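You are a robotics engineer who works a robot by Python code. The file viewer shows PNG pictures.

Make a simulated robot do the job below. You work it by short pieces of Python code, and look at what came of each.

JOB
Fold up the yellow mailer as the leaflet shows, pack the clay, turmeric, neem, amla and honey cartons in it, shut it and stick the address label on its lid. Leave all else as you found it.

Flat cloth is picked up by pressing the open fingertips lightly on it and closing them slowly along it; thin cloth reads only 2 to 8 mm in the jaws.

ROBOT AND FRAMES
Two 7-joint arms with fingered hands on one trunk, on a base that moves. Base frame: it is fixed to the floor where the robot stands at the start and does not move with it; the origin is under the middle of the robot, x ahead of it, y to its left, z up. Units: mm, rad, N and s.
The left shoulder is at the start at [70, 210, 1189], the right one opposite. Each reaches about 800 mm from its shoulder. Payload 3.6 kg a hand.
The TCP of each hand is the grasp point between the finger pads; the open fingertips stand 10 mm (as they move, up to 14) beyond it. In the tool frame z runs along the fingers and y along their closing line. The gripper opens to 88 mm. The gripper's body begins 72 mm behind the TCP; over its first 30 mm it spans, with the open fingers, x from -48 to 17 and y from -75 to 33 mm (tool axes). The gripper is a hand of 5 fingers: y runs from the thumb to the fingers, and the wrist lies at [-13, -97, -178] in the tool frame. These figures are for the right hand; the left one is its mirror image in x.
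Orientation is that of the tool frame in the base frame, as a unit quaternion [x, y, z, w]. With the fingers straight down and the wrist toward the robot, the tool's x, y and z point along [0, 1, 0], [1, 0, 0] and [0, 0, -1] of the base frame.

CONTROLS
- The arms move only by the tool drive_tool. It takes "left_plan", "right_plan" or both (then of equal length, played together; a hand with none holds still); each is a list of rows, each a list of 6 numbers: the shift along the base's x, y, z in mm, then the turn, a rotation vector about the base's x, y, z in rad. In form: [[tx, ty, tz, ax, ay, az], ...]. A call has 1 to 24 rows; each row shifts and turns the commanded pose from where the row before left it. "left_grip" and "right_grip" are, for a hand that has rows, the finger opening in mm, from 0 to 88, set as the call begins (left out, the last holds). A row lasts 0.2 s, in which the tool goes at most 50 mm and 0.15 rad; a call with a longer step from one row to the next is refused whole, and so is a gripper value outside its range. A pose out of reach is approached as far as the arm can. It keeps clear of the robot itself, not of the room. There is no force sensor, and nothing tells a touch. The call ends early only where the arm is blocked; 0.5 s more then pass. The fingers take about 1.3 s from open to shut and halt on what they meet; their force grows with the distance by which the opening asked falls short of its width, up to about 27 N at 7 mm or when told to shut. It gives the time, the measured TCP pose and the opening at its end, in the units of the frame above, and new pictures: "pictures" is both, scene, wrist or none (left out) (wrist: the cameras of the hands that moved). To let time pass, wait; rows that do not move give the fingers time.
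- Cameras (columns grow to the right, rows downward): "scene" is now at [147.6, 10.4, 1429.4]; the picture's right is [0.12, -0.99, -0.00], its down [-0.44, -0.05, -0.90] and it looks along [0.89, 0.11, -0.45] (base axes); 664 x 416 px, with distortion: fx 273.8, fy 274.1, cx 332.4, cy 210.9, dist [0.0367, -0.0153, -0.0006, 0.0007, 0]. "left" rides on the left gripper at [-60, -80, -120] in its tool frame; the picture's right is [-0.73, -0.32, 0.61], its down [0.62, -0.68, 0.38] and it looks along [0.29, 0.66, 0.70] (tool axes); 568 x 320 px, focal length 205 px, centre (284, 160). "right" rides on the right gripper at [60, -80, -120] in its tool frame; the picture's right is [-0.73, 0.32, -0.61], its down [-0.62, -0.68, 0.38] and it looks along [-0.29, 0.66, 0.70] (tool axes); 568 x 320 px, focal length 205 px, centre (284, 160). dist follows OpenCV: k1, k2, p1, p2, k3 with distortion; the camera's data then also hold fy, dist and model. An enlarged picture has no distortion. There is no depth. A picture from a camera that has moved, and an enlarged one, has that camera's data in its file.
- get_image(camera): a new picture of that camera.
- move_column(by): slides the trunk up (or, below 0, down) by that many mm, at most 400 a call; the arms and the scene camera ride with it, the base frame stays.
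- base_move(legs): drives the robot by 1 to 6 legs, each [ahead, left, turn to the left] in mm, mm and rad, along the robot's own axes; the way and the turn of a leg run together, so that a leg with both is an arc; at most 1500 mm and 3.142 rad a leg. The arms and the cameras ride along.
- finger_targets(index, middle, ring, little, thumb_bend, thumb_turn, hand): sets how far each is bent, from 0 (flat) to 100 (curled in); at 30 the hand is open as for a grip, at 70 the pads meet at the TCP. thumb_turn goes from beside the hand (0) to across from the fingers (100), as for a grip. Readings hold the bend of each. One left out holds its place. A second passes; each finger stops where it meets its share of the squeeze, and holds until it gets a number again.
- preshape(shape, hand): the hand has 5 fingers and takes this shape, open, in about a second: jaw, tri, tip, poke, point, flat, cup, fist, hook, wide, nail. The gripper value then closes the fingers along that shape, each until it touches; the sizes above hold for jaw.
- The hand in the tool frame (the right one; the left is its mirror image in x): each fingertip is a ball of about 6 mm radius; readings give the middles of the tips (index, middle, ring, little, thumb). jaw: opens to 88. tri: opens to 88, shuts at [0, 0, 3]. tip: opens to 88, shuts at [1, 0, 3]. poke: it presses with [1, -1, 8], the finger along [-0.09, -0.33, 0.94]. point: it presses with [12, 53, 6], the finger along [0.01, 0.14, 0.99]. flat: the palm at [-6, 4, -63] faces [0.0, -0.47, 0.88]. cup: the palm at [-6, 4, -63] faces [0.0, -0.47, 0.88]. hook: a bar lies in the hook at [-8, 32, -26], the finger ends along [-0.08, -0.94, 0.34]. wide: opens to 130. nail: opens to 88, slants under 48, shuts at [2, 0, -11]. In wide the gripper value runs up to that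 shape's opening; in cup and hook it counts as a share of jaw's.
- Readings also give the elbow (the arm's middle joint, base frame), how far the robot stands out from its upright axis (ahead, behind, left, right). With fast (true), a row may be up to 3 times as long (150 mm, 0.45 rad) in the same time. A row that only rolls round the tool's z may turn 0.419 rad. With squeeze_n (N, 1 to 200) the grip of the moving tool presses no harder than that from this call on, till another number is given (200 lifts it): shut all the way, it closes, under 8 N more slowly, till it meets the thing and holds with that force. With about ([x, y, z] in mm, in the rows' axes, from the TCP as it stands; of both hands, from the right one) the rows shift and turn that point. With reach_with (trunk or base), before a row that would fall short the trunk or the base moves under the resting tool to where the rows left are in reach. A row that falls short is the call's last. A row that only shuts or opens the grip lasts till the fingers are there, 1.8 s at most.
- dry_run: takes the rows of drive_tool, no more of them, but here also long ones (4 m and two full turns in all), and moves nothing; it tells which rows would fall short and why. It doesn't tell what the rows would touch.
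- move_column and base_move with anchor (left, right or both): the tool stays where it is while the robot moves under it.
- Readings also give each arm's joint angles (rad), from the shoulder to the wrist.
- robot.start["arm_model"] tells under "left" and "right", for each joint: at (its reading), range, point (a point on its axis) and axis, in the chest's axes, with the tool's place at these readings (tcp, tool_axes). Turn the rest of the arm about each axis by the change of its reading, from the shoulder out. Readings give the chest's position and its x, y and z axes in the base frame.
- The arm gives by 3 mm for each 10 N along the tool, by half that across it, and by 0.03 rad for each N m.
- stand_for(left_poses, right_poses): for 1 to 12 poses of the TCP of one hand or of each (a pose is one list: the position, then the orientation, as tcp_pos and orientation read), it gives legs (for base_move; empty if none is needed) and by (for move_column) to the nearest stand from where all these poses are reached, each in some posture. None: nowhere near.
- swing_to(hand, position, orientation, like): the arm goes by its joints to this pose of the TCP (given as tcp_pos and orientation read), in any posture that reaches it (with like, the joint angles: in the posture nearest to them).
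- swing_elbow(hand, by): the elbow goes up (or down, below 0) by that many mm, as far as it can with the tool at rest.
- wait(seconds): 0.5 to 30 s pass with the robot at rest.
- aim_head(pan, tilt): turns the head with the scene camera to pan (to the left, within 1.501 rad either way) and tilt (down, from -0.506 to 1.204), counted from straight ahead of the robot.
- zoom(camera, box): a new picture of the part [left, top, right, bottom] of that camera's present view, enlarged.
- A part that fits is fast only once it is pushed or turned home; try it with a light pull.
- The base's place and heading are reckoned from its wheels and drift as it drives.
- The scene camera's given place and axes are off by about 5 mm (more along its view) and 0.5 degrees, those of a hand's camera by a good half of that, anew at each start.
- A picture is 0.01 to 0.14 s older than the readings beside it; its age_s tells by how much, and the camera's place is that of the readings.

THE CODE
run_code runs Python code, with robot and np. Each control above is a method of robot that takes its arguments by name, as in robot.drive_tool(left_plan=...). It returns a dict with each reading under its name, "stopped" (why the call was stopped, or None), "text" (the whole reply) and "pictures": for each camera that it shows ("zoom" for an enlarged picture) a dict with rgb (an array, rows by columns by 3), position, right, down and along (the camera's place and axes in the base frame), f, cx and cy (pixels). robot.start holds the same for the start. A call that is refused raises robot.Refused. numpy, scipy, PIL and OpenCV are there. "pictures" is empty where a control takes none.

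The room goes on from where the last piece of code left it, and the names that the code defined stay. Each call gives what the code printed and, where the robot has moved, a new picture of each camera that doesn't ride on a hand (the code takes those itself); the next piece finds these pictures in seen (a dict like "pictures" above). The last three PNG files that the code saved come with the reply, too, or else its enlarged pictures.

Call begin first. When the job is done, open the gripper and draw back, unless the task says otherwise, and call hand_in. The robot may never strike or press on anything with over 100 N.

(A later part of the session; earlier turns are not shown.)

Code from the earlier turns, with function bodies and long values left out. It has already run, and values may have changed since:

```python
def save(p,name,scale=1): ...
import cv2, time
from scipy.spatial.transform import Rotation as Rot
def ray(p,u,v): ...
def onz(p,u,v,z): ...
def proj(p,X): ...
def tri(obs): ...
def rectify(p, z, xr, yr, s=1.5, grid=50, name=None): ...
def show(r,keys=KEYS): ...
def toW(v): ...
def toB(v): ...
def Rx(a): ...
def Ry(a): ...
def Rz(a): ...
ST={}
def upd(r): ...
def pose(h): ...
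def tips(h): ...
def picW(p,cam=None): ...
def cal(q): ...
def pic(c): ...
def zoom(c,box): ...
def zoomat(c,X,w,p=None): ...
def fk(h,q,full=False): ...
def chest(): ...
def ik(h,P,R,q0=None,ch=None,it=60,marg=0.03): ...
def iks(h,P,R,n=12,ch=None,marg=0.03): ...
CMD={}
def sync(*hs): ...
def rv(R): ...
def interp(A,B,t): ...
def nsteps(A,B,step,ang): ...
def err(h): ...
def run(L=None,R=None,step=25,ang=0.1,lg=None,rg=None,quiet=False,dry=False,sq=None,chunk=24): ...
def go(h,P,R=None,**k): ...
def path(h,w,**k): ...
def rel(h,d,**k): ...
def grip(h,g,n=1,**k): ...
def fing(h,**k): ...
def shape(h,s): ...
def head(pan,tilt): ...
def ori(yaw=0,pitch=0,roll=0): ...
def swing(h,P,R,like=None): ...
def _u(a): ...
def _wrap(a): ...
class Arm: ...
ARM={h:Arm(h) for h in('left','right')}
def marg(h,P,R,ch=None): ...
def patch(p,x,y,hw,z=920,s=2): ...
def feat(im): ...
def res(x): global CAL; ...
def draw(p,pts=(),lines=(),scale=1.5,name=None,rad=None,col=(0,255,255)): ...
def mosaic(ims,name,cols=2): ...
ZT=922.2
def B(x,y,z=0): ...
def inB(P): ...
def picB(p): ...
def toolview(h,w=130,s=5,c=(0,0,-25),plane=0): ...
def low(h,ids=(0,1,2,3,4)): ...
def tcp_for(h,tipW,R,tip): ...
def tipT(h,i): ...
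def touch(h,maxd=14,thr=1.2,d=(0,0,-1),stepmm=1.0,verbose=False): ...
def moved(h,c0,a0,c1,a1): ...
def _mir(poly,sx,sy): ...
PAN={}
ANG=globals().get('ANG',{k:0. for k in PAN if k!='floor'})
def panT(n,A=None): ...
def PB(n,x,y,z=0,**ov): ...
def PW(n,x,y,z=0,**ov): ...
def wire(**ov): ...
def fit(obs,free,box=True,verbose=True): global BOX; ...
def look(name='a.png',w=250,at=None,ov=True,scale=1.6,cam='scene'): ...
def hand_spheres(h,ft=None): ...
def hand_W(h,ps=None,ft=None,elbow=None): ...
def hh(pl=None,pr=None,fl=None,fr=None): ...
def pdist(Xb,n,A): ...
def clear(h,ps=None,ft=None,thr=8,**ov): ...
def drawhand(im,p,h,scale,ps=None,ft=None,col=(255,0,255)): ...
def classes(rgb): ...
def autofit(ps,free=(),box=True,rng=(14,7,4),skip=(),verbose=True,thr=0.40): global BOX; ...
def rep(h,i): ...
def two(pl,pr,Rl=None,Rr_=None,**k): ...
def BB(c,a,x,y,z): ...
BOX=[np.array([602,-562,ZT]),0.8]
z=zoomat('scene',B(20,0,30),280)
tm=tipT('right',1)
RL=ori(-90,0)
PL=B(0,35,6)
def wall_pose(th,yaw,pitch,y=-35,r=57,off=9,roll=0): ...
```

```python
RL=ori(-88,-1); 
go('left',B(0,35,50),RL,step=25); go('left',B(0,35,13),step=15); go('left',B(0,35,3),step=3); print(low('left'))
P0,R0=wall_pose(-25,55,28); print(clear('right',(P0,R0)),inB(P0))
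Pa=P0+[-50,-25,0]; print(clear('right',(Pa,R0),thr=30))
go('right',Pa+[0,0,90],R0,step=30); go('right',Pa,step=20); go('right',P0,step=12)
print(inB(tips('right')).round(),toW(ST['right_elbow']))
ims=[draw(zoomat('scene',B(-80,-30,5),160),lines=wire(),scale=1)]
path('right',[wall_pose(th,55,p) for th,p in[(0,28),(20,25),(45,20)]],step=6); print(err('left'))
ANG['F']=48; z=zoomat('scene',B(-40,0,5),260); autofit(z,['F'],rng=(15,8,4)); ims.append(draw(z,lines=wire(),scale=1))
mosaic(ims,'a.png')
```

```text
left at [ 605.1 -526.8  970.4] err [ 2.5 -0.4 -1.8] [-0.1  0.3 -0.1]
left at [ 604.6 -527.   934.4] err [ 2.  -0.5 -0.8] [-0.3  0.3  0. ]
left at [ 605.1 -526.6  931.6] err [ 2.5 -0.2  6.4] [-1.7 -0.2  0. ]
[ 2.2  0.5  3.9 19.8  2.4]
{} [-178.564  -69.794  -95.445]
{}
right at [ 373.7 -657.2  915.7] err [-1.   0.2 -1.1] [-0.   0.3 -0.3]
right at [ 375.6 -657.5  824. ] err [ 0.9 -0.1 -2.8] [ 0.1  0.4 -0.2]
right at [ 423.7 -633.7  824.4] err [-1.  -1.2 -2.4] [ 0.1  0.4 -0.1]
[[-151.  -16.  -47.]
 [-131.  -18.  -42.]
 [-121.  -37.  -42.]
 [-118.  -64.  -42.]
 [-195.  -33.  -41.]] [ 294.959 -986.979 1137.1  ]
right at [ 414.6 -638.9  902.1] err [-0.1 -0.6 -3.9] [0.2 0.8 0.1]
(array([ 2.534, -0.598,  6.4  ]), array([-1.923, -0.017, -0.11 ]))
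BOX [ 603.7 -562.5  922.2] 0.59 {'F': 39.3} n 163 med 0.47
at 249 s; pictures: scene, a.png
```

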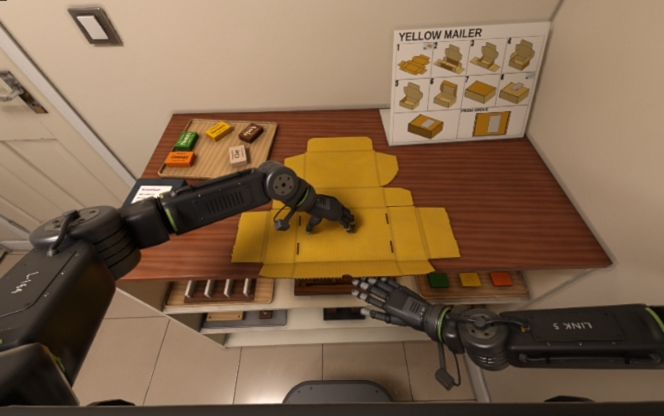

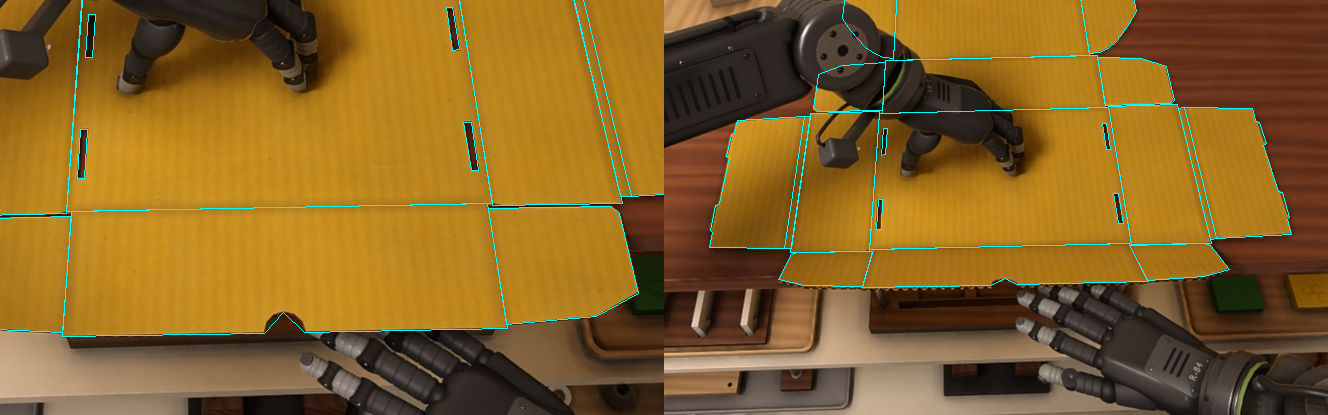

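```python
def meas(free,w=270,at=None,rng=(15,8,4),box=True,**k):
    z=zoomat('scene',B(0,0,20) if at is None else at,w); autofit(z,free,box=box,rng=rng,**k); return z
def bestangle(n,lo,hi,w=270,z=None):
    z=z or zoomat('scene',B(0,0,20),w); yel,rob=classes(z['rgb']); Y=yel>0.4; ok=~cv2.dilate(rob.astype('u1'),np.ones((7,7),'u1')).astype(bool); sc=[]
    aa=np.arange(lo,hi+1,3.)
    for a in aa:
        m=np.zeros(Y.shape,'u1')
        for k,v in PAN.items(): cv2.fillPoly(m,[np.round(proj(z,[PW(k,x,y,**{n:a}) for x,y in v[3]])*8).astype('i4')],1,shift=3)
        sc.append(((m>0)!=Y)[ok].sum())
    ANG[n]=float(aa[np.argmin(sc)]); return z
path('right',[wall_pose(th,55,p) for th,p in[(20,25),(-10,28)]],step=8)
z=bestangle('F',0,60); autofit(z,['F'],rng=(6,3)); ims=[draw(z,lines=wire(),scale=1)]
path('right',[wall_pose(th,55,p) for th,p in[(20,25),(45,20),(60,17),(75,14),(90,10),(100,8)]],step=7); print(err('left'))
z=bestangle('F',60,120); autofit(z,['F'],rng=(6,3)); ims.append(draw(z,lines=wire(),scale=1))
path('right',[wall_pose(th,55,p) for th,p in[(80,12),(60,17),(40,20)]],step=8)
z=bestangle('F',20,120); autofit(z,['F'],rng=(6,3)); ims.append(draw(z,lines=wire(),scale=1))
robot.wait(seconds=5); z=meas(['F'],rng=(6,3)); ims.append(draw(z,lines=wire(),scale=1))
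mosaic(ims,'a.png')
```

```text
right at [ 415.5 -634.2  841.8] err [-0.4 -0.2 -3.8] [0.1 0.6 0.2]
BOX [ 603.7 -562.5  922.2] 0.61 {'F': 18.9} n 197 med 0.46
right at [ 458.7 -648.7  946.3] err [-0.8 -2.6 -2.9] [ 0.1  0.1 -0.2]
(array([ 3.262, -1.578,  5.9  ]), array([-1.972, -0.359,  0.113]))
BOX [ 603.  -562.6  922.2] 0.66 {'F': 69.3} n 205 med 0.76
right at [ 408.7 -639.8  900. ] err [ 0.5 -0.4 -1.7] [ 0.   0.3 -0. ]
BOX [ 603.4 -562.5  922.2] 0.69 {'F': 67.6} n 246 med 0.49
BOX [ 603.2 -562.6  922.2] 0.67 {'F': 68.8} n 245 med 0.5
at 273 s; pictures: scene, a.png
```

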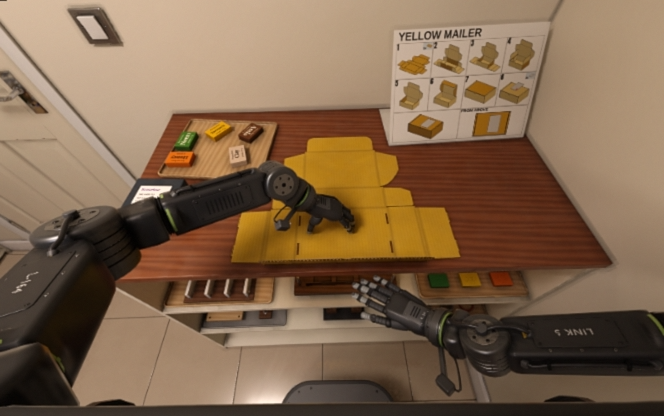

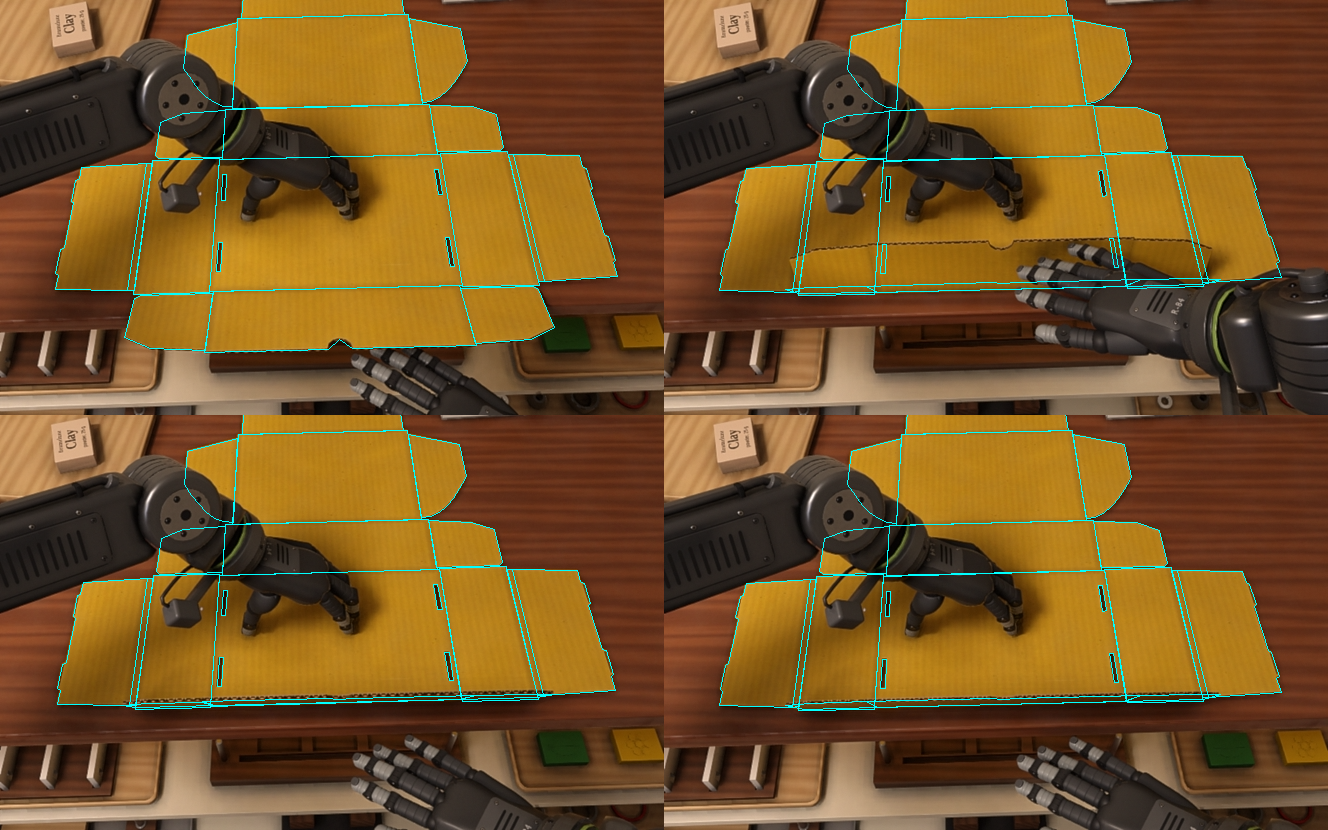

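```python
lib7=r'''
def _kids(n): return [n]+[k for c,v in PAN.items() if v[0]==n for k in _kids(c)]
def cutpts(n,ds=3):
    poly=np.array(PAN[n][3],float); hinges=[(v[1],v[2]) for k,v in PAN.items() if (k==n or v[0]==n) and v[1] is not None]; out=[]
    for a,b in zip(poly,np.roll(poly,-1,0)):
        if any(abs((a-hp)@[ax[1],-ax[0]])<.1 and abs((b-hp)@[ax[1],-ax[0]])<.1 for hp,ax in hinges): continue
        k=max(1,int(np.linalg.norm(b-a)/ds)); out+=[a+(b-a)*s for s in (np.arange(k)+.5)/k]
    return np.array(out).reshape(-1,2)
CUT={n:cutpts(n) for n in PAN}
def ridge(p):
    if 'ridge' not in p:
        g=p['rgb'][...,1].astype('f4'); cl=cv2.morphologyEx(g,cv2.MORPH_CLOSE,cv2.getStructuringElement(cv2.MORPH_ELLIPSE,(9,9)))
        yel,rob=classes(p['rgb']); near=cv2.dilate((yel>0.4).astype('u1'),np.ones((7,7),'u1'))
        r=(cl-g)/(cl+10)*near*(1-cv2.dilate(rob.astype('u1'),np.ones((3,3),'u1'))*0.7)
        gy=np.hypot(cv2.Sobel(yel,cv2.CV_32F,1,0),cv2.Sobel(yel,cv2.CV_32F,0,1))*0.15*(1-cv2.dilate(rob.astype('u1'),np.ones((9,9),'u1')))
        p['ridge']=cv2.GaussianBlur(np.maximum(np.minimum(r,0.5),np.minimum(gy,.3)).astype('f4'),(0,0),1.2)
    return p['ridge']
def escore(ps,names,**ov):
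    A={**ANG,**ov}; X=[]
    for k in names:
        R,t=panT(k,A); X.append(CUT[k]@R[:,:2].T+t-0.75*R[:,2])
    X=np.concatenate(X)@Rz(BOX[1]).T+BOX[0]; s=0
    for p in ps:
        uv=proj(p,X).astype('f4'); s+=cv2.remap(ridge(p),uv[:,:1].copy(),uv[:,1:].copy(),cv2.INTER_LINEAR).mean()
    return s
def angle(ps,n,lo,hi,only=None,verbose=True):
    ps=ps if isinstance(ps,list) else [ps]; aa=np.arange(lo,hi+.1,1.); names=only or _kids(n)
    sc=np.array([escore(ps,names,**{n:a}) for a in aa]); ANG[n]=float(aa[sc.argmax()])
    if verbose: print(n,ANG[n],'score %.2f med %.2f'%(sc.max(),np.median(sc)))
    return ANG[n]
'''
open('lib7.py','w').write(lib7); exec(lib7)
angle(z,'F',40,130)
save(pic('right'),'b.png',1.5)
draw(z,lines=wire(),scale=1.6,name='a.png')
```

```text
F 70.0 score 0.19 med 0.04
at 275 s; pictures: b.png, a.png
```

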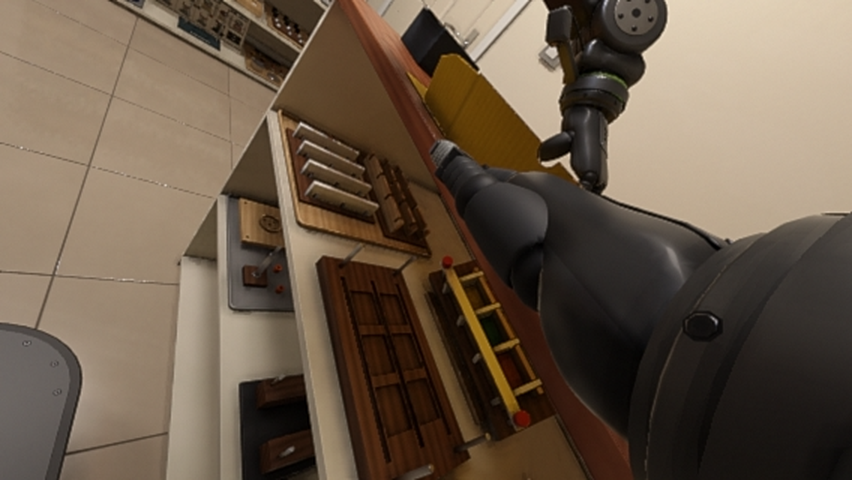

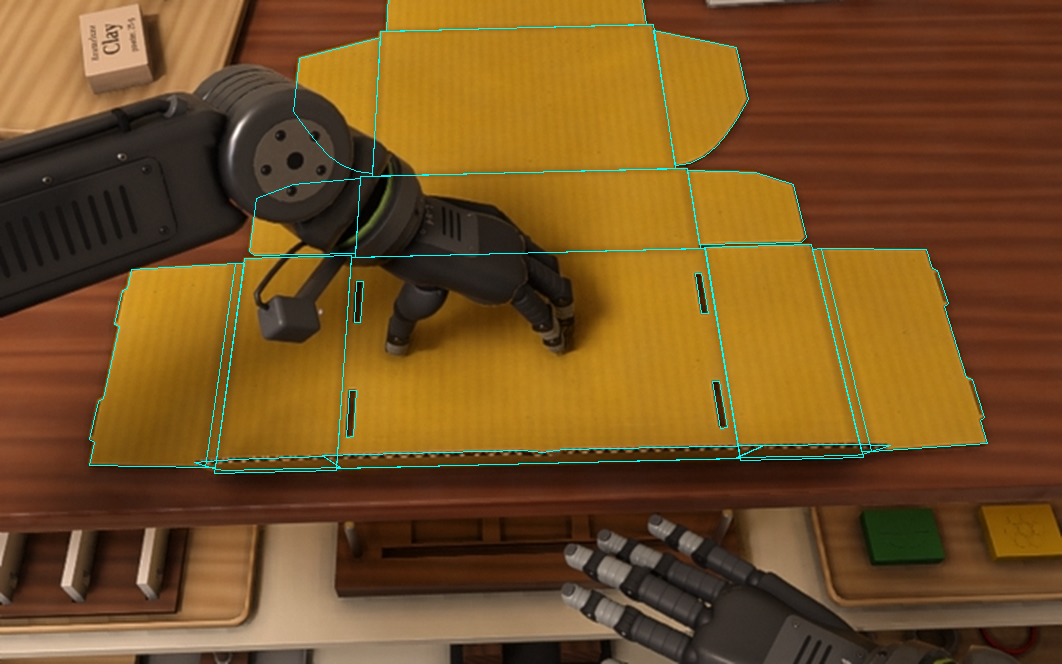

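```python
path('right',[wall_pose(th,55,p) for th,p in[(60,17),(75,14),(90,10),(105,7),(123,3)]],step=7); print(err('left'))
z=zoomat('scene',B(-40,0,20),230); angle(z,'F',80,150); ims=[draw(z,lines=wire(),scale=1)]
path('right',[wall_pose(th,55,p) for th,p in[(105,7),(85,10),(65,17)]],step=8)
z=zoomat('scene',B(-40,0,20),230); angle(z,'F',60,150); ims.append(draw(z,lines=wire(),scale=1))
mosaic(ims,'a.png')
```

```text
right at [ 483.5 -646.2  949.7] err [-0.4  0.2 -3.8] [ 0.2  0.  -0.1]
(array([ 3.482, -0.598,  6.3  ]), array([-2.215, -0.44 ,  0.112]))
F 120.0 score 0.12 med 0.03
right at [ 424.8 -644.3  923.8] err [ 0.3 -1.  -2.8] [ 0.1  0.5 -0.1]
F 83.0 score 0.20 med 0.04
at 284 s; pictures: scene, a.png
```

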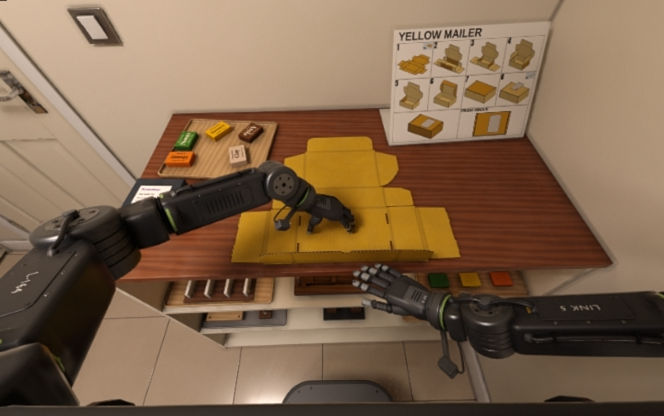

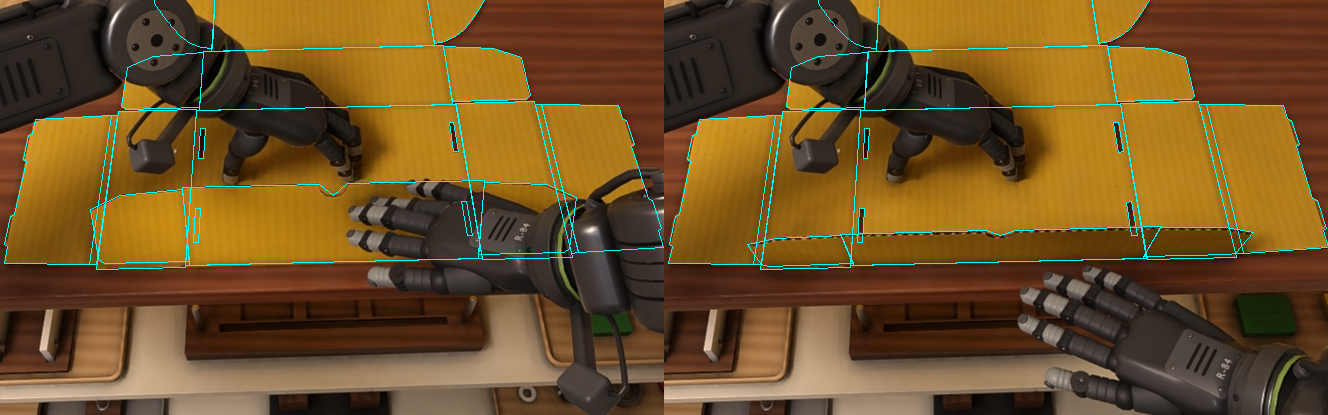

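```python
Pt,Rr=wall_pose(137,55,-2); print(hh(pr=(Pt,Rr)),clear('right',(Pt,Rr),F=134))
path('right',[wall_pose(th,55,p) for th,p in[(85,10),(105,7),(123,3),(137,-2)]],step=7); print(err('left'))
z=zoomat('scene',B(-40,0,20),230); angle(z,'F',80,160); ims=[draw(z,lines=wire(),scale=1)]
path('right',[wall_pose(th,55,p) for th,p in[(123,3),(105,7),(85,10),(65,17)]],step=8)
z=zoomat('scene',B(-40,0,20),230); angle(z,'F',60,150); ims.append(draw(z,lines=wire(),scale=1))
mosaic(ims,'a.png')
```

```text
(31.1, 'f0', 't2') {'F': (0.0, 't2')}
right at [ 489.4 -650.3  948.3] err [-3.4 -0.5 -1.6] [ 0.4 -0.  -0.1]
(array([ 1.743, -1.073,  6.3  ]), array([-1.972, -0.359,  0.113]))
F 134.0 score 0.08 med 0.04
right at [ 429.7 -644.9  921.7] err [ 1.4 -0.8 -3.8] [ 0.3  0.3 -0.2]
F 95.0 score 0.17 med 0.03
at 293 s; pictures: scene, a.png
```

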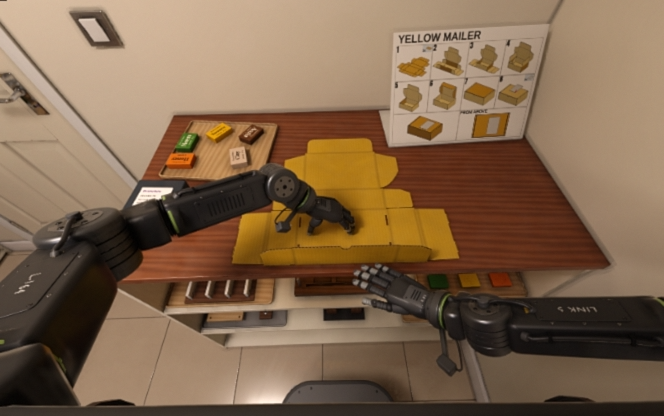

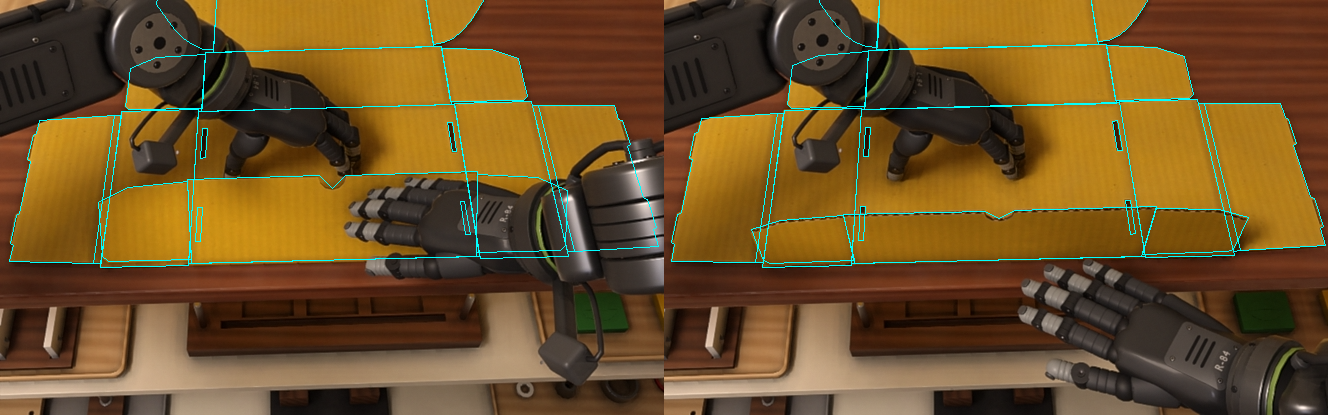

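```python
rel('right',[-20,-20,110],step=20); go('right',[560,-880,1050],ori(60,15),step=30)
rel('left',[0,0,14],step=5); print(low('left'))
go('left',B(-30,8,17),ori(-90+BOX[1],0),step=10); print(clear('left',thr=30))
z=zoomat('scene',B(0,0,20),280); autofit(z,rng=(6,3)); angle(z,'F',60,150)
for x in (-50,-55,-60): print(x,clear('left',(B(x,8,17),CMD['left'][1]),thr=10))
```

```text
Traceback (most recent call last):
  File "code46", line 2, in <module>
    rel('right',[-20,-20,110],step=20); go('right',[560,-880,1050],ori(60,15),step=30)
    ~~~^^^^^^^^^^^^^^^^^^^^^^^^^^^^^^^
RuntimeError: unreachable right row 3/6 [ 414.89  -657.437  998.841]
at 293 s; pictures: none, as the robot has not moved
```

```python
w=[(CMD['right'][0]+[-15,-20,20],ori(62,22)),(np.array([430,-760,990.]),ori(70,25)),(np.array([480,-860,1030.]),ori(70,22)),(np.array([560,-880,1050.]),ori(62,18))]
for p_ in w: print(round(marg('right',*p_),2),clear('right',p_,thr=25))
path('right',w,step=25); print(toW(ST['right_elbow']),ST['right_joint angles'])
rel('left',[0,0,14],step=5); print(low('left'))
go('left',B(-30,8,17),ori(-90+BOX[1],0),step=10); print(clear('left',thr=30))
z=zoomat('scene',B(0,0,20),280); autofit(z,rng=(6,3)); angle(z,'F',60,150)
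for x in (-50,-55,-60): print(x,clear('left',(B(x,8,17),CMD['left'][1]),thr=10))
```

```text
0.2 {}
0.33 {}
0.6 {}
0.63 {}
right at [ 559.7 -880.1 1045.6] err [-0.3 -0.1 -4.4] [ 0.2  0.2 -0.3]
[  222.975 -1057.046  1276.2  ] [0.129, 1.466, -0.457, 1.758, -0.733, 0.803, 1.754]
left at [ 604.4 -527.1  936.6] err [ 1.8 -0.7 -2.6] [-0.3  0.2 -0.1]
[ 6.2  3.7  7.5 23.4  8.1]
left at [ 574.5 -556.3  936.9] err [ 1.4 -1.3 -2.3] [-0.  -0.1 -0.1]
{'floor': (5.1, 't1'), 'F': (23.4, 'palm'), 'table': (6.6, 't1')}
BOX [ 602.4 -562.7  922.2] 0.66 {} n 212 med 0.54
F 95.0 score 0.16 med 0.04
-50 {'floor': (7.4, 't1'), 'F': (4.2, 'thumbbase'), 'table': (8.9, 't1')}
-55 {'floor': (7.4, 't1'), 'F': (-0.6, 'f0'), 'table': (8.9, 't1')}
-60 {'floor': (7.4, 't1'), 'F': (-5.5, 'f0'), 'table': (8.9, 't1')}
at 302 s; pictures: scene, 356_zoom.png
```

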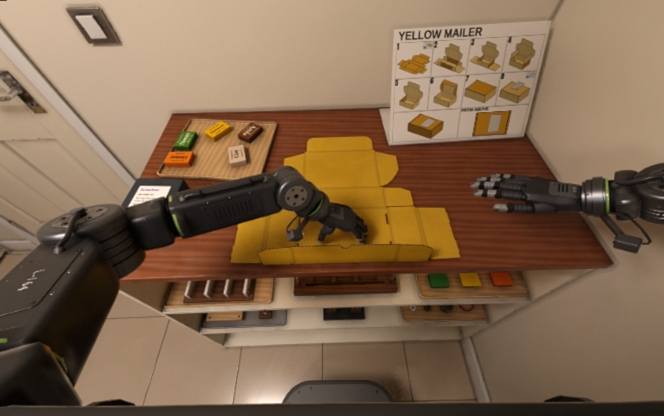

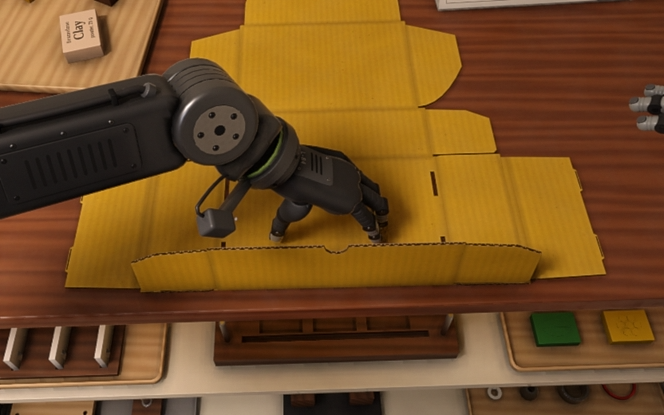

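```python
def Rb(yaw,pitch=0,roll=0): return ori(yaw+BOX[1],pitch,roll)
for roll in(-14,14): print(roll,Rb(-90,0,roll)[:,2],clear('left',(B(-62,8,15),Rb(-90,0,roll)),thr=10),marg('left',B(-140,8,15),Rb(-90,0,roll)))
roll=-14 if Rb(-90,0,-14)[0,2]<0 else 14
RL=Rb(-90,0,roll)
go('left',B(-55,8,15),RL,step=8); print(low('left'),inB(tips('left')).round())
go('left',B(-66-75,8,15),step=6); print(low('left'),inB(tips('left')).round())
BOX[0]=BOX[0]+[-75,0,0]
z=zoomat('scene',B(30,0,20),310); autofit(z,rng=(20,10,4),skip=('F','FL','FR')); angle(z,'F',60,150); draw(z,lines=wire(),scale=1.6,name='a.png')
```

```text
-14 [-0.242 -0.003 -0.97 ] {'floor': (3.2, 't1'), 'F': (1.8, 't0'), 'table': (4.7, 't1')} 0.6403620297253421
14 [ 0.242  0.003 -0.97 ] {'floor': (6.2, 't0'), 'F': (-7.9, 'thumbbase'), 'table': (7.7, 't0')} 0.3516180101590156
left at [ 548.  -555.3  936.6] err [ 0.7  0.  -0.6] [-0.3  0.  -0.1]
[ 8.4  2.9  2.9 15.4  7.3] [[-60. -41.  14.]
 [-46. -42.   9.]
 [-32. -42.   9.]
 [-16. -40.  21.]
 [-55.  58.  13.]]
left at [ 463.8 -557.1  935.4] err [ 2.5 -0.8 -1.8] [-0.2  0.  -0.1]
[ 5.2  1.6  1.6 14.1  6.2] [[-144.  -43.   11.]
 [-130.  -43.    8.]
 [-116.  -43.    8.]
 [-101.  -40.   20.]
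 [-139.   57.   12.]]
BOX [ 530.1 -563.9  922.2] -2.03 {} n 217 med 0.58
F 92.0 score 0.16 med 0.04
at 310 s; pictures: scene, a.png
```

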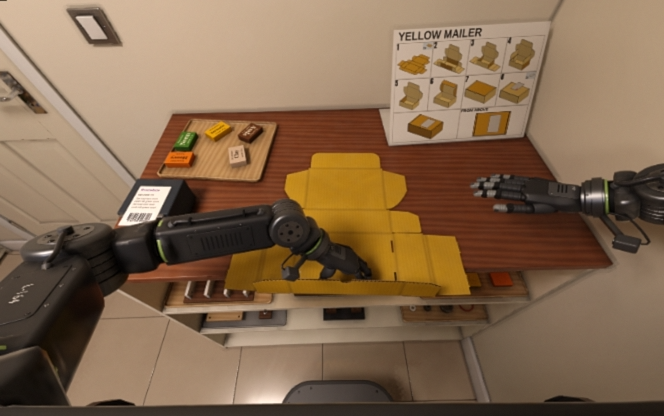

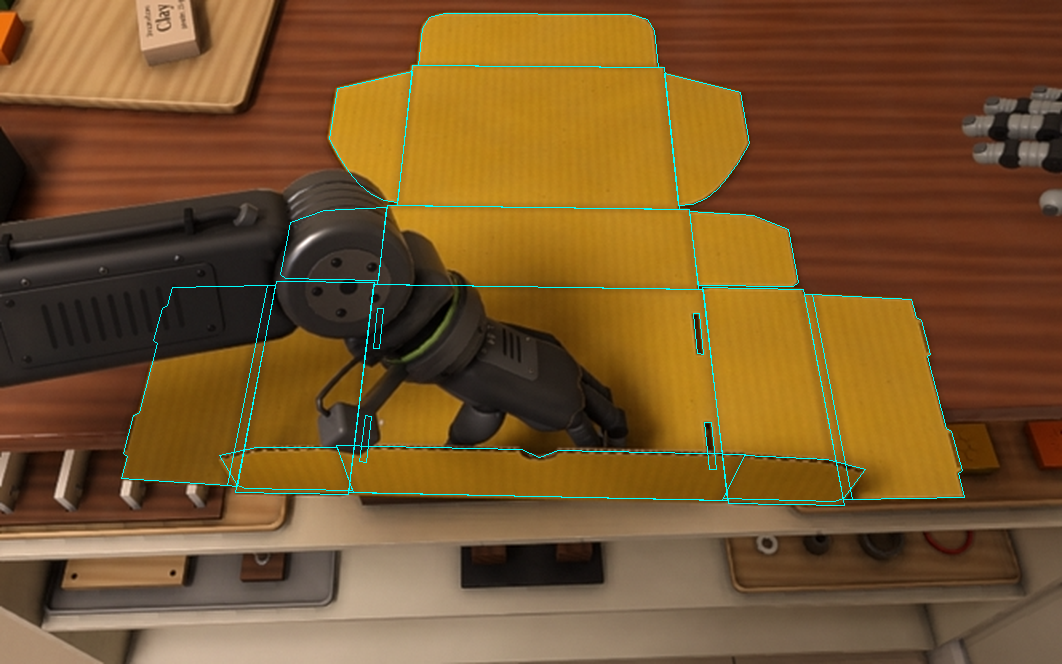

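```python
def about(ps,c,Rd): c=np.array(c,float); return (c+Rd@(ps[0]-c),Rd@ps[1])
PLa=(B(-60,8,9.5),Rb(-90,0,-6)); print(clear('left',PLa))
path('left',[PLa],step=3,ang=0.04); print(low('left'))
EDGE=np.array([505,-560,920.7])
for a in(10,20): print(marg('left',*about(PLa,EDGE,Ry(-a))))
path('left',[about(PLa,EDGE,Ry(-a)) for a in(5,10,15,20)],step=4,ang=0.04); print(low('left'))
z=zoomat('scene',B(90,0,20),330); draw(z,lines=wire(),scale=1.6,name='a.png')
save(pic('right'),'b.png',1.8)
```

```text
{'floor': (-1.1, 't1'), 'F': (3.3, 'thumbbase')}
left at [ 471.4 -555.3  931.8] err [ 0.9 -1.5  0.1] [-0.5  0.2 -0.3]
[ 1.1  0.4  1.4 15.8  2.3]
0.504083456787594
0.4288182407790462
left at [ 469.7 -556.3  920.9] err [ 0.9 -2.6  1.7] [-0.3  0.  -0.2]
[-12.3  -8.8  -2.3  16.1  -7.9]
at 317 s; pictures: scene, a.png, b.png
```

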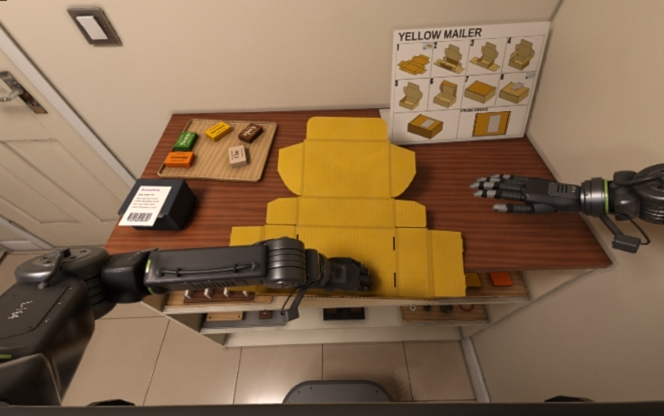

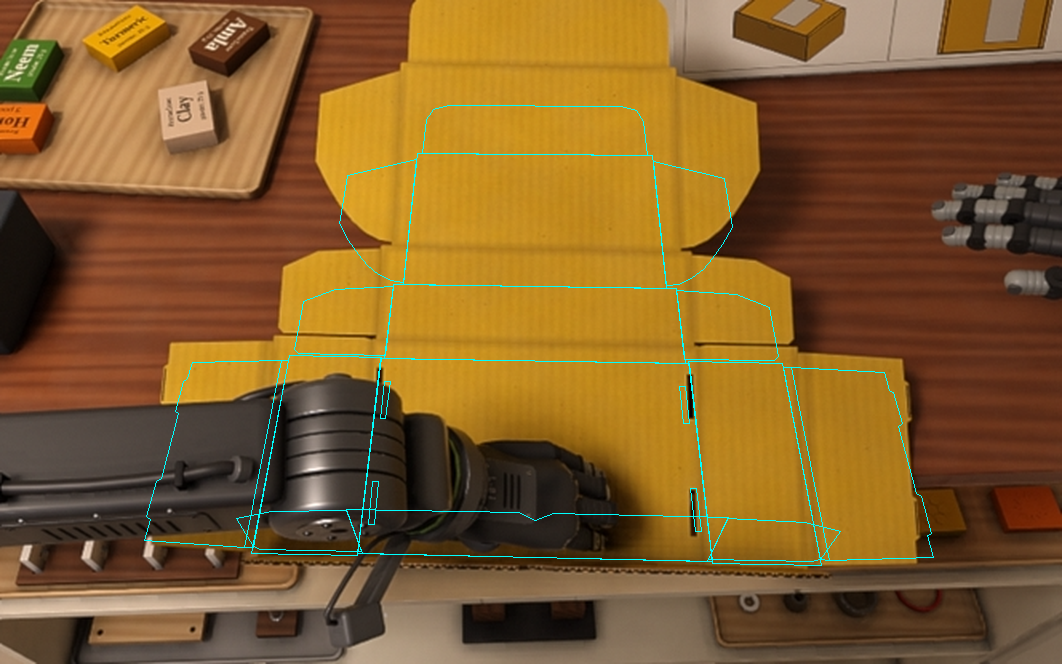

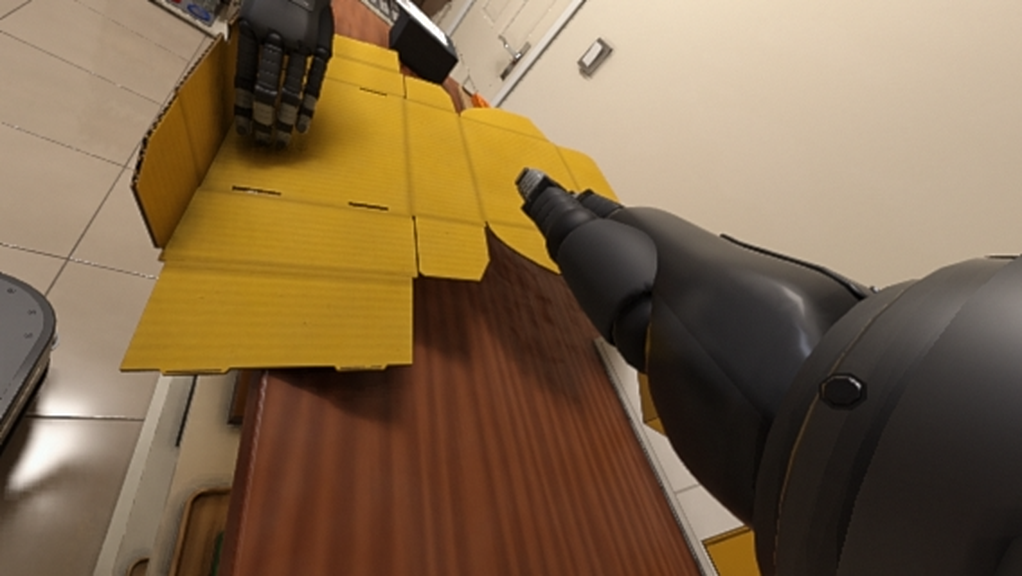

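```python
def panT(n,A=None):
    A=ANG if A is None else A
    par,hp,ax,_=PAN[n]
    if par is None:
        t=A.get('tilt',0.)
        if t==0: return np.eye(3),np.zeros(3)
        R=Ry(-t); c=np.array([505-BOX[0][0],0,-1.5]); return R,c-R@c
    R0,t0=panT(par,A); hp=np.r_[hp,0.]; R=Rot.from_rotvec(np.radians(A[n])*np.r_[ax,0.]).as_matrix()
    return R0@R,R0@(hp-R@hp)+t0
ANG['tilt']=16
z=zoomat('scene',B(110,0,20),380); autofit(z,['tilt','K'],rng=(25,12,5),skip=('F','FL','FR')); draw(z,lines=wire(),scale=1.6,name='a.png')
fing('right',index=45,middle=45,ring=45,little=45,thumb_bend=0,thumb_turn=30); robot.wait(seconds=1); s=pic('scene'); print(ST['right_fingertips'])
def lid_pose(th,thh,r=150,y=-118,yaw=0,tip=0,**ov):
    # hand pointing left, tool y = outward normal at hand angle thh
    a=np.radians(thh); ty=np.array([np.sin(a),0,-np.cos(a)]); tz=np.array([0,1.,0]); R=np.c_[np.cross(ty,tz),ty,tz]
    R=Rz(BOX[1])@R@Rx(yaw)
    A={**ANG,'K':th,**ov}; n=Rz(BOX[1])@panT('lid',A)[0][:,2]; T=np.array(ST['right_fingertips'])[:4]@R.T; i=np.argmax(T@n)
    X=PW('lid',76.5+r,y,-8,K=th,**ov); return X-T[0]-n*((T[i]-T[0])@n),R
for yaw in(0,-15,15):
  for thh in(40,55,70):
    ps=lid_pose(-5,thh,yaw=yaw); print(yaw,thh,ps[0].round(),round(marg('right',*ps),2),clear('right',ps,thr=10))
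```

```text
BOX [ 529.9 -561.6  922.2] -2.41 {'tilt': 25.0, 'K': -3.4} n 185 med 0.53
[[5.1, 39.0, 3.7], [-9.2, 41.4, 5.4], [-24.1, 48.2, 1.9], [-40.2, 34.6, -10.0], [77.9, -42.4, -37.8]]
0 40 [ 706. -691. 1035.] 0.83 {'DR': (-1.2, 'f0')}
0 55 [ 700. -691. 1027.] 0.8 {'DR': (-1.2, 'f0')}
0 70 [ 696. -690. 1017.] 0.75 {'DR': (-0.8, 'f0')}
-15 40 [ 706. -681. 1035.] 0.87 {'DR': (-7.4, 'f0')}
-15 55 [ 700. -680. 1027.] 0.83 {'DR': (-6.6, 'f0')}
-15 70 [ 697. -680. 1017.] 0.87 {'KR': (2.9, 'palm'), 'DR': (-7.4, 'f0')}
15 40 [ 707. -701. 1034.] 0.46 {'DR': (6.2, 't0')}
15 55 [ 701. -701. 1026.] 0.41 {'DR': (6.2, 't0')}
15 70 [ 698. -701. 1017.] 0.4 {'DR': (6.2, 't0')}
at 324 s; pictures: scene, a.png
```

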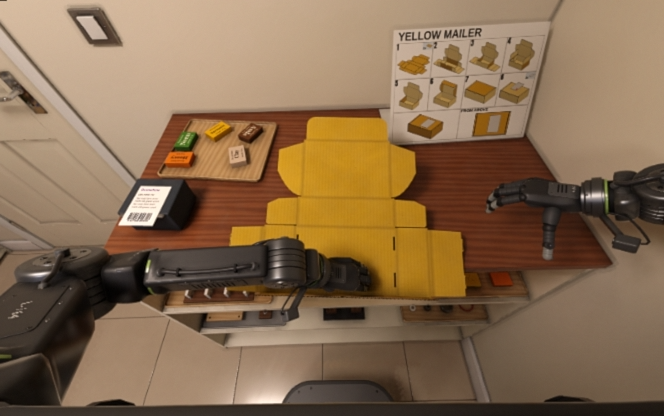

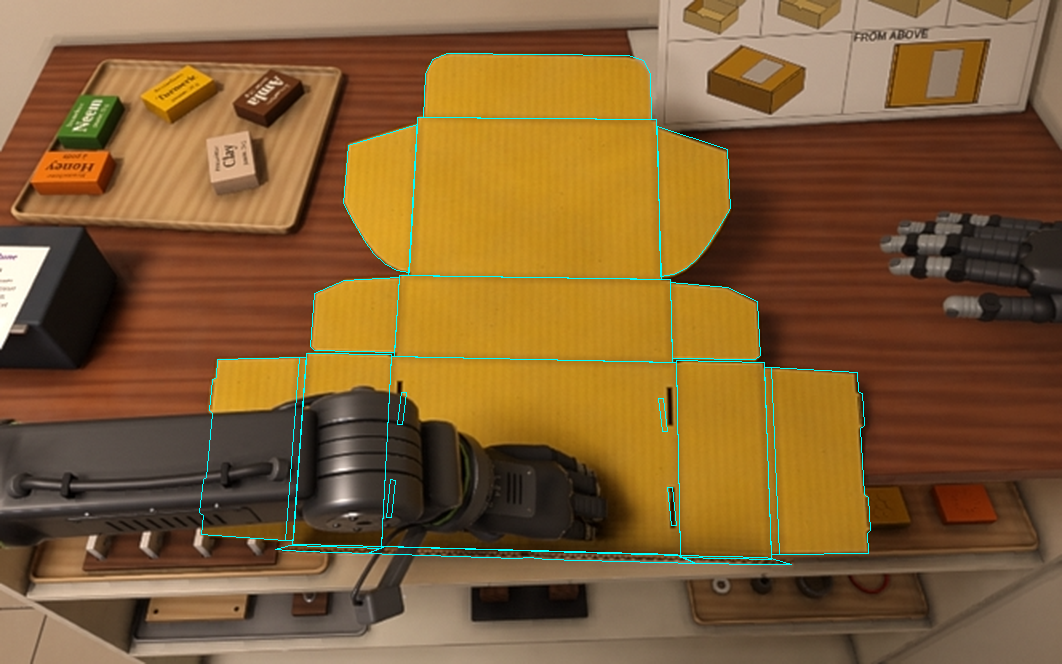

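```python
def track(h,w,q0=None,step=20,ang=0.12,start=None,verbose=True):
    """follow nearest IK solution along waypoints; report margins"""
    q=np.array(ST[h+'_joint angles'] if q0 is None else q0); cur=start or CMD[h]; out=[]
    for wp in w:
        k=nsteps(cur,wp,step,ang); mn=9; jump=0
        for j in range(k):
            ps=interp(cur,wp,(j+1)/k); Q,m,E=ARM[h].sol(*ps,n=90)
            if len(Q)==0: mn=-1; continue
            c=np.linalg.norm(Q-q,axis=1)+np.maximum(0,0.3-m)*1.5; i=c.argmin(); jump=max(jump,np.abs(Q[i]-q).max()); q=Q[i]; mn=min(mn,m[i]); e=E[i]
        cur=wp; out.append((mn,jump))
        if verbose: print('  ',wp[0].round(),'marg %.2f jump %.2f'%(mn,jump),q.round(2))
    return out
ps0=lid_pose(-9,55,yaw=5)
pre=(ps0[0]+[-10,-110,0],ps0[1])
mid=(np.array([600,-870,1080.]),interp(CMD['right'],pre,0.5)[1])
w=[mid,(pre[0]+[0,0,30],pre[1]),pre,ps0]+[lid_pose(th,thh,yaw=5,tilt=0) for th,thh in[(25,55),(50,65),(85,85),(110,100),(135,115)]]
track('right',w)
for p_ in w[:4]: print(clear('right',p_,thr=25))
```

```text
[ 600. -870. 1080.] marg 0.26 jump 0.17 [ 0.49  1.23 -0.62  1.42 -0.72  1.1   2.74]
   [ 693. -804. 1047.] marg 0.01 jump 0.30 [ 1.47  0.95 -2.27  1.17  0.51  0.89  2.97]
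   [ 693. -804. 1017.] marg 0.05 jump 0.06 [ 1.36  0.9  -2.22  1.07  0.52  0.93  2.94]
   [ 703. -694. 1017.] marg 0.08 jump 0.06 [ 1.33  0.81 -2.1   1.28  0.57  0.63  2.86]
   [ 706. -694.  996.] marg 0.15 jump 0.05 [ 1.27  0.77 -2.07  1.19  0.57  0.67  2.85]
   [ 666. -693. 1044.] marg 0.25 jump 0.10 [ 1.34  0.96 -2.05  1.52  0.71  0.56  2.51]
   [ 586. -689. 1069.] marg 0.59 jump 0.16 [ 1.1   1.18 -1.83  1.84  0.87  0.57  1.88]
   [ 531. -687. 1058.] marg 0.61 jump 0.15 [ 0.91  1.22 -1.78  1.91  0.9   0.76  1.48]
   [ 481. -685. 1026.] marg 0.43 jump 0.10 [ 0.69  1.18 -1.71  1.84  0.81  0.99  1.2 ]
{}
{}
{}
{'lid': (18.9, 't0'), 'DR': (11.9, 'f0')}
at 324 s; pictures: none, as the robot has not moved
```

```python
def sols(h,ps,mn=0.15,every=2):
    Q,m,E=ARM[h].sol(*ps)
    for i in range(0,len(Q),every):
        if m[i]>mn: print('  ',Q[i].round(2),round(m[i],2),E[i].round())
ps0=lid_pose(-9,62,yaw=0); pre=(ps0[0]+[-10,-110,0],ps0[1])
sols('right',pre); print(); sols('right',ps0); print(); sols('right',lid_pose(135,115,tilt=0))
```

```text
[ 1.39  0.93 -2.28  1.19  0.72  0.82  2.66] 0.29 [ 387. -985. 1256.]
   [ 1.25  0.99 -2.02  1.19  0.49  0.76  2.78] 0.23 [ 371. -992. 1238.]
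   [ 0.44  0.83 -0.54  1.19 -0.83  0.86 -2.77] 0.23 [ 309. -967. 1123.]
   [ 0.38  0.74 -0.35  1.19 -1.02  0.94 -2.69] 0.31 [ 306. -951. 1104.]
   [ 0.35  0.65 -0.19  1.19 -1.2   1.03 -2.64] 0.36 [ 305. -932. 1087.]
   [ 0.34  0.55 -0.03  1.19 -1.35  1.13 -2.61] 0.29 [ 307. -912. 1073.]
   [ 0.34  0.46  0.11  1.19 -1.5   1.23 -2.59] 0.19 [ 312. -890. 1062.]
   [ 1.39  0.93 -2.28  1.19 -2.42 -0.82 -0.48] 0.29 [ 387. -985. 1256.]
   [ 1.25  0.99 -2.02  1.19 -2.65 -0.76 -0.37] 0.21 [ 371. -992. 1238.]
   [ 0.53  0.9  -0.76  1.19  2.52 -0.79  0.27] 0.34 [ 316. -980. 1144.]
   [ 0.44  0.83 -0.54  1.19  2.31 -0.86  0.37] 0.55 [ 309. -967. 1123.]
   [ 0.38  0.74 -0.35  1.19  2.12 -0.94  0.45] 0.47 [ 306. -951. 1104.]
   [ 0.35  0.65 -0.19  1.19  1.95 -1.03  0.5 ] 0.38 [ 305. -932. 1087.]
   [ 0.34  0.55 -0.03  1.19  1.79 -1.13  0.54] 0.29 [ 307. -912. 1073.]
   [ 0.34  0.46  0.11  1.19  1.64 -1.23  0.55] 0.19 [ 312. -890. 1062.]

   [ 1.47  0.76 -2.37  1.38  1.11  0.64  2.35] 0.2 [ 426. -948. 1266.]
   [ 1.35  0.83 -2.15  1.38  0.89  0.55  2.46] 0.42 [ 410. -961. 1246.]
   [ 1.2   0.88 -1.9   1.38  0.6   0.47  2.63] 0.37 [ 393. -969. 1223.]
   [ 0.57  0.79 -0.87  1.38 -0.8   0.52 -2.68] 0.32 [ 335. -954. 1126.]
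   [ 0.47  0.72 -0.66  1.38 -1.04  0.61 -2.55] 0.45 [ 324. -939. 1104.]
   [ 0.4   0.62 -0.48  1.38 -1.24  0.71 -2.48] 0.52 [ 317. -919. 1083.]
   [ 0.35  0.52 -0.31  1.38 -1.4   0.82 -2.44] 0.56 [ 311. -897. 1066.]
   [ 0.32  0.42 -0.16  1.38 -1.54  0.94 -2.42] 0.48 [ 309. -871. 1051.]
   [ 0.31  0.31 -0.02  1.38 -1.67  1.05 -2.43] 0.36 [ 310. -844. 1041.]
   [ 0.31  0.2   0.11  1.38 -1.8   1.16 -2.45] 0.25 [ 313. -816. 1034.]
   [ 1.41  0.8  -2.26  1.38 -2.14 -0.59 -0.74] 0.3 [ 418. -955. 1256.]
   [ 1.28  0.86 -2.03  1.38 -2.39 -0.51 -0.6 ] 0.47 [ 401. -966. 1235.]
   [ 1.12  0.89 -1.77  1.38 -2.71 -0.44 -0.4 ] 0.16 [ 385. -971. 1212.]
   [ 0.7   0.85 -1.1   1.38  2.64 -0.45  0.27] 0.22 [ 347. -965. 1150.]
   [ 0.57  0.79 -0.87  1.38  2.34 -0.52  0.46] 0.52 [ 335. -954. 1126.]
   [ 0.47  0.72 -0.66  1.38  2.1  -0.61  0.59] 0.76 [ 324. -939. 1104.]
   [ 0.4   0.62 -0.48  1.38  1.9  -0.71  0.66] 0.7 [ 317. -919. 1083.]
   [ 0.35  0.52 -0.31  1.38  1.74 -0.82  0.7 ] 0.59 [ 311. -897. 1066.]
   [ 0.32  0.42 -0.16  1.38  1.6  -0.94  0.72] 0.48 [ 309. -871. 1051.]
   [ 0.31  0.31 -0.02  1.38  1.47 -1.05  0.71] 0.36 [ 310. -844. 1041.]
   [ 0.31  0.2   0.11  1.38  1.35 -1.16  0.69] 0.25 [ 313. -816. 1034.]

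   [ 1.05  1.08 -2.23  1.86  1.1   1.19  0.97] 0.23 [  327. -1011.  1213.]
   [ 0.77  1.15 -1.87  1.86  0.97  1.06  1.05] 0.35 [  293. -1019.  1196.]
   [ 0.44  1.16 -1.45  1.86  0.81  0.95  1.16] 0.46 [  260. -1021.  1177.]
   [ 0.12  1.12 -1.06  1.86  0.62  0.86  1.3 ] 0.56 [  227. -1016.  1156.]
   [-0.1   1.03 -0.75  1.86  0.41  0.79  1.47] 0.63 [  197. -1004.  1135.]
   [-0.25  0.92 -0.52  1.86  0.17  0.75  1.66] 0.65 [ 170. -987. 1113.]
   [-0.34  0.8  -0.35  1.86 -0.09  0.74  1.88] 0.65 [ 147. -964. 1092.]
   [-0.39  0.67 -0.2   1.86 -0.34  0.77  2.08] 0.64 [ 128. -936. 1073.]
   [-0.41  0.53 -0.08  1.86 -0.56  0.83  2.26] 0.58 [ 115. -904. 1055.]
   [-0.41  0.4   0.03  1.86 -0.76  0.92  2.41] 0.49 [ 107. -870. 1040.]
   [-0.4   0.26  0.13  1.86 -0.92  1.03  2.52] 0.39 [ 105. -833. 1027.]
   [-0.38  0.12  0.24  1.86 -1.06  1.15  2.61] 0.27 [ 109. -796. 1018.]
   [ 1.15  1.04 -2.37  1.86 -1.98 -1.25 -2.2 ] 0.16 [  343. -1005.  1221.]
   [ 0.92  1.12 -2.06  1.86 -2.1  -1.12 -2.13] 0.29 [  310. -1016.  1205.]
   [ 0.61  1.16 -1.66  1.86 -2.25 -1.   -2.04] 0.41 [  276. -1021.  1187.]
   [ 0.27  1.15 -1.25  1.86 -2.42 -0.9  -1.92] 0.44 [  243. -1019.  1167.]
   [-0.    1.08 -0.89  1.86 -2.62 -0.82 -1.77] 0.24 [  212. -1011.  1145.]
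   [-0.4   0.6  -0.14  1.86  2.69 -0.8  -0.97] 0.18 [ 121. -921. 1064.]
   [-0.41  0.46 -0.03  1.86  2.48 -0.87 -0.81] 0.39 [ 110. -887. 1047.]
   [-0.41  0.33  0.08  1.86  2.3  -0.97 -0.68] 0.44 [ 105. -852. 1033.]
   [-0.39  0.19  0.18  1.86  2.14 -1.09 -0.57] 0.33 [ 106. -815. 1022.]
   [-0.36  0.06  0.29  1.86  2.01 -1.21 -0.5 ] 0.2 [ 113. -777. 1014.]
at 324 s; pictures: none, as the robot has not moved
```

```python
def fkW(h,q):
    cp,cR=chest(); P,R,pts,_=fk(h,q,True); return (cR@P+cp,cR@R),cR@pts[3]+cp
def nearest(h,ps,like):
    Q,m,E=ARM[h].sol(*ps,n=120); i=np.argmin(np.linalg.norm(Q-np.array(like),axis=1)); return Q[i],m[i]
def swingcheck(h,ps,like):
    q1,m=nearest(h,ps,like); q0=np.array(ST[h+'_joint angles']); o='left' if h=='right' else 'right'
    O,_=hand_W(o,elbow=toW(ST[o+'_elbow'])); lo=np.full(3,1e9);hi=-lo; dm=1e9; cl={}
    for t in np.linspace(0,1,15):
        p_,e=fkW(h,q0+(q1-q0)*t); X,_=hand_W(h,p_,elbow=e); lo=np.minimum(lo,(X[:,:3]-X[:,3:]).min(0));hi=np.maximum(hi,(X[:,:3]+X[:,3:]).max(0))
        dm=min(dm,(np.linalg.norm(X[:,None,:3]-O[None,:,:3],axis=2)-X[:,None,3]-O[None,:,3]).min()); cl.update(clear(h,p_,thr=40))
    print(q1.round(2),'marg %.2f'%m,'bbox',lo.round(),hi.round(),'other %.0f'%dm,cl); return q1
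go('right',[580,-840,1180],ori(62,18),step=30)
ps=(np.array([620,-820,1170.]),pre[1]); q1=swingcheck('right',ps,[0.44,0.83,-0.54,1.19,2.2,-0.86,0.37])
```

```text
right at [ 579.6 -840.2 1176.9] err [-0.4 -0.2 -3.1] [ 0.2  0.4 -0.4]
[ 0.16  1.32 -0.29  1.78  2.51 -0.69  0.65] marg 0.36 bbox [  190. -1099.  1104.] [ 745. -770. 1361.] other 294 {}
at 328 s; pictures: scene
```

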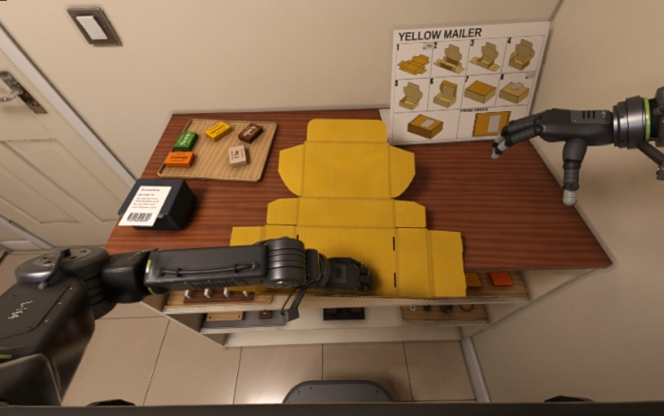

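```python
r=swing('right',*ps,like=[0.05,1.1,-0.1,1.78,2.3,-0.8,0.65]); print(r['right_joint angles'],toW(r['right_elbow']))
w=[(pre[0]+[0,0,30],pre[1]),pre]
track('right',w+[ps0])
path('right',w,step=25); print(ST['right_joint angles'],toW(ST['right_elbow']))
pr=pic('right'); z=zoomat('scene',B(110,-60,40),380)
autofit([z,pr],['tilt','K'],rng=(10,5),skip=('F','FL','FR'))
draw(z,lines=wire(),scale=1.6,name='a.png'); draw(pr,lines=wire(),scale=1.8,name='b.png')
```

```text
right swung None (array([ 0.517, -0.177, -1.3  ]), array([0.161, 0.086, 0.039]))
[0.058, 1.201, -0.086, 1.796, 2.292, -0.771, 0.803] [  227.135 -1037.879  1197.3  ]
   [ 690. -801. 1043.] marg 0.41 jump 0.08 [ 0.34  0.7  -0.19  1.3   1.94 -1.01  0.61]
   [ 690. -801. 1013.] marg 0.41 jump 0.06 [ 0.35  0.68 -0.23  1.2   1.99 -1.    0.5 ]
   [ 700. -691. 1013.] marg 0.44 jump 0.05 [ 0.34  0.5  -0.28  1.38  1.71 -0.85  0.72]
right at [ 690.4 -800.2 1013.2] err [-0.1  0.4  0.7] [ 0.1  0.  -0.1]
[0.368, 0.757, -0.36, 1.227, 2.129, -0.922, 0.461] [ 302.27  -952.315 1103.2  ]
BOX [ 529.5 -561.6  922.2] -2.44 {'tilt': 27.6, 'K': -6.2} n 245 med 0.75
at 337 s; pictures: scene, a.png, b.png
```

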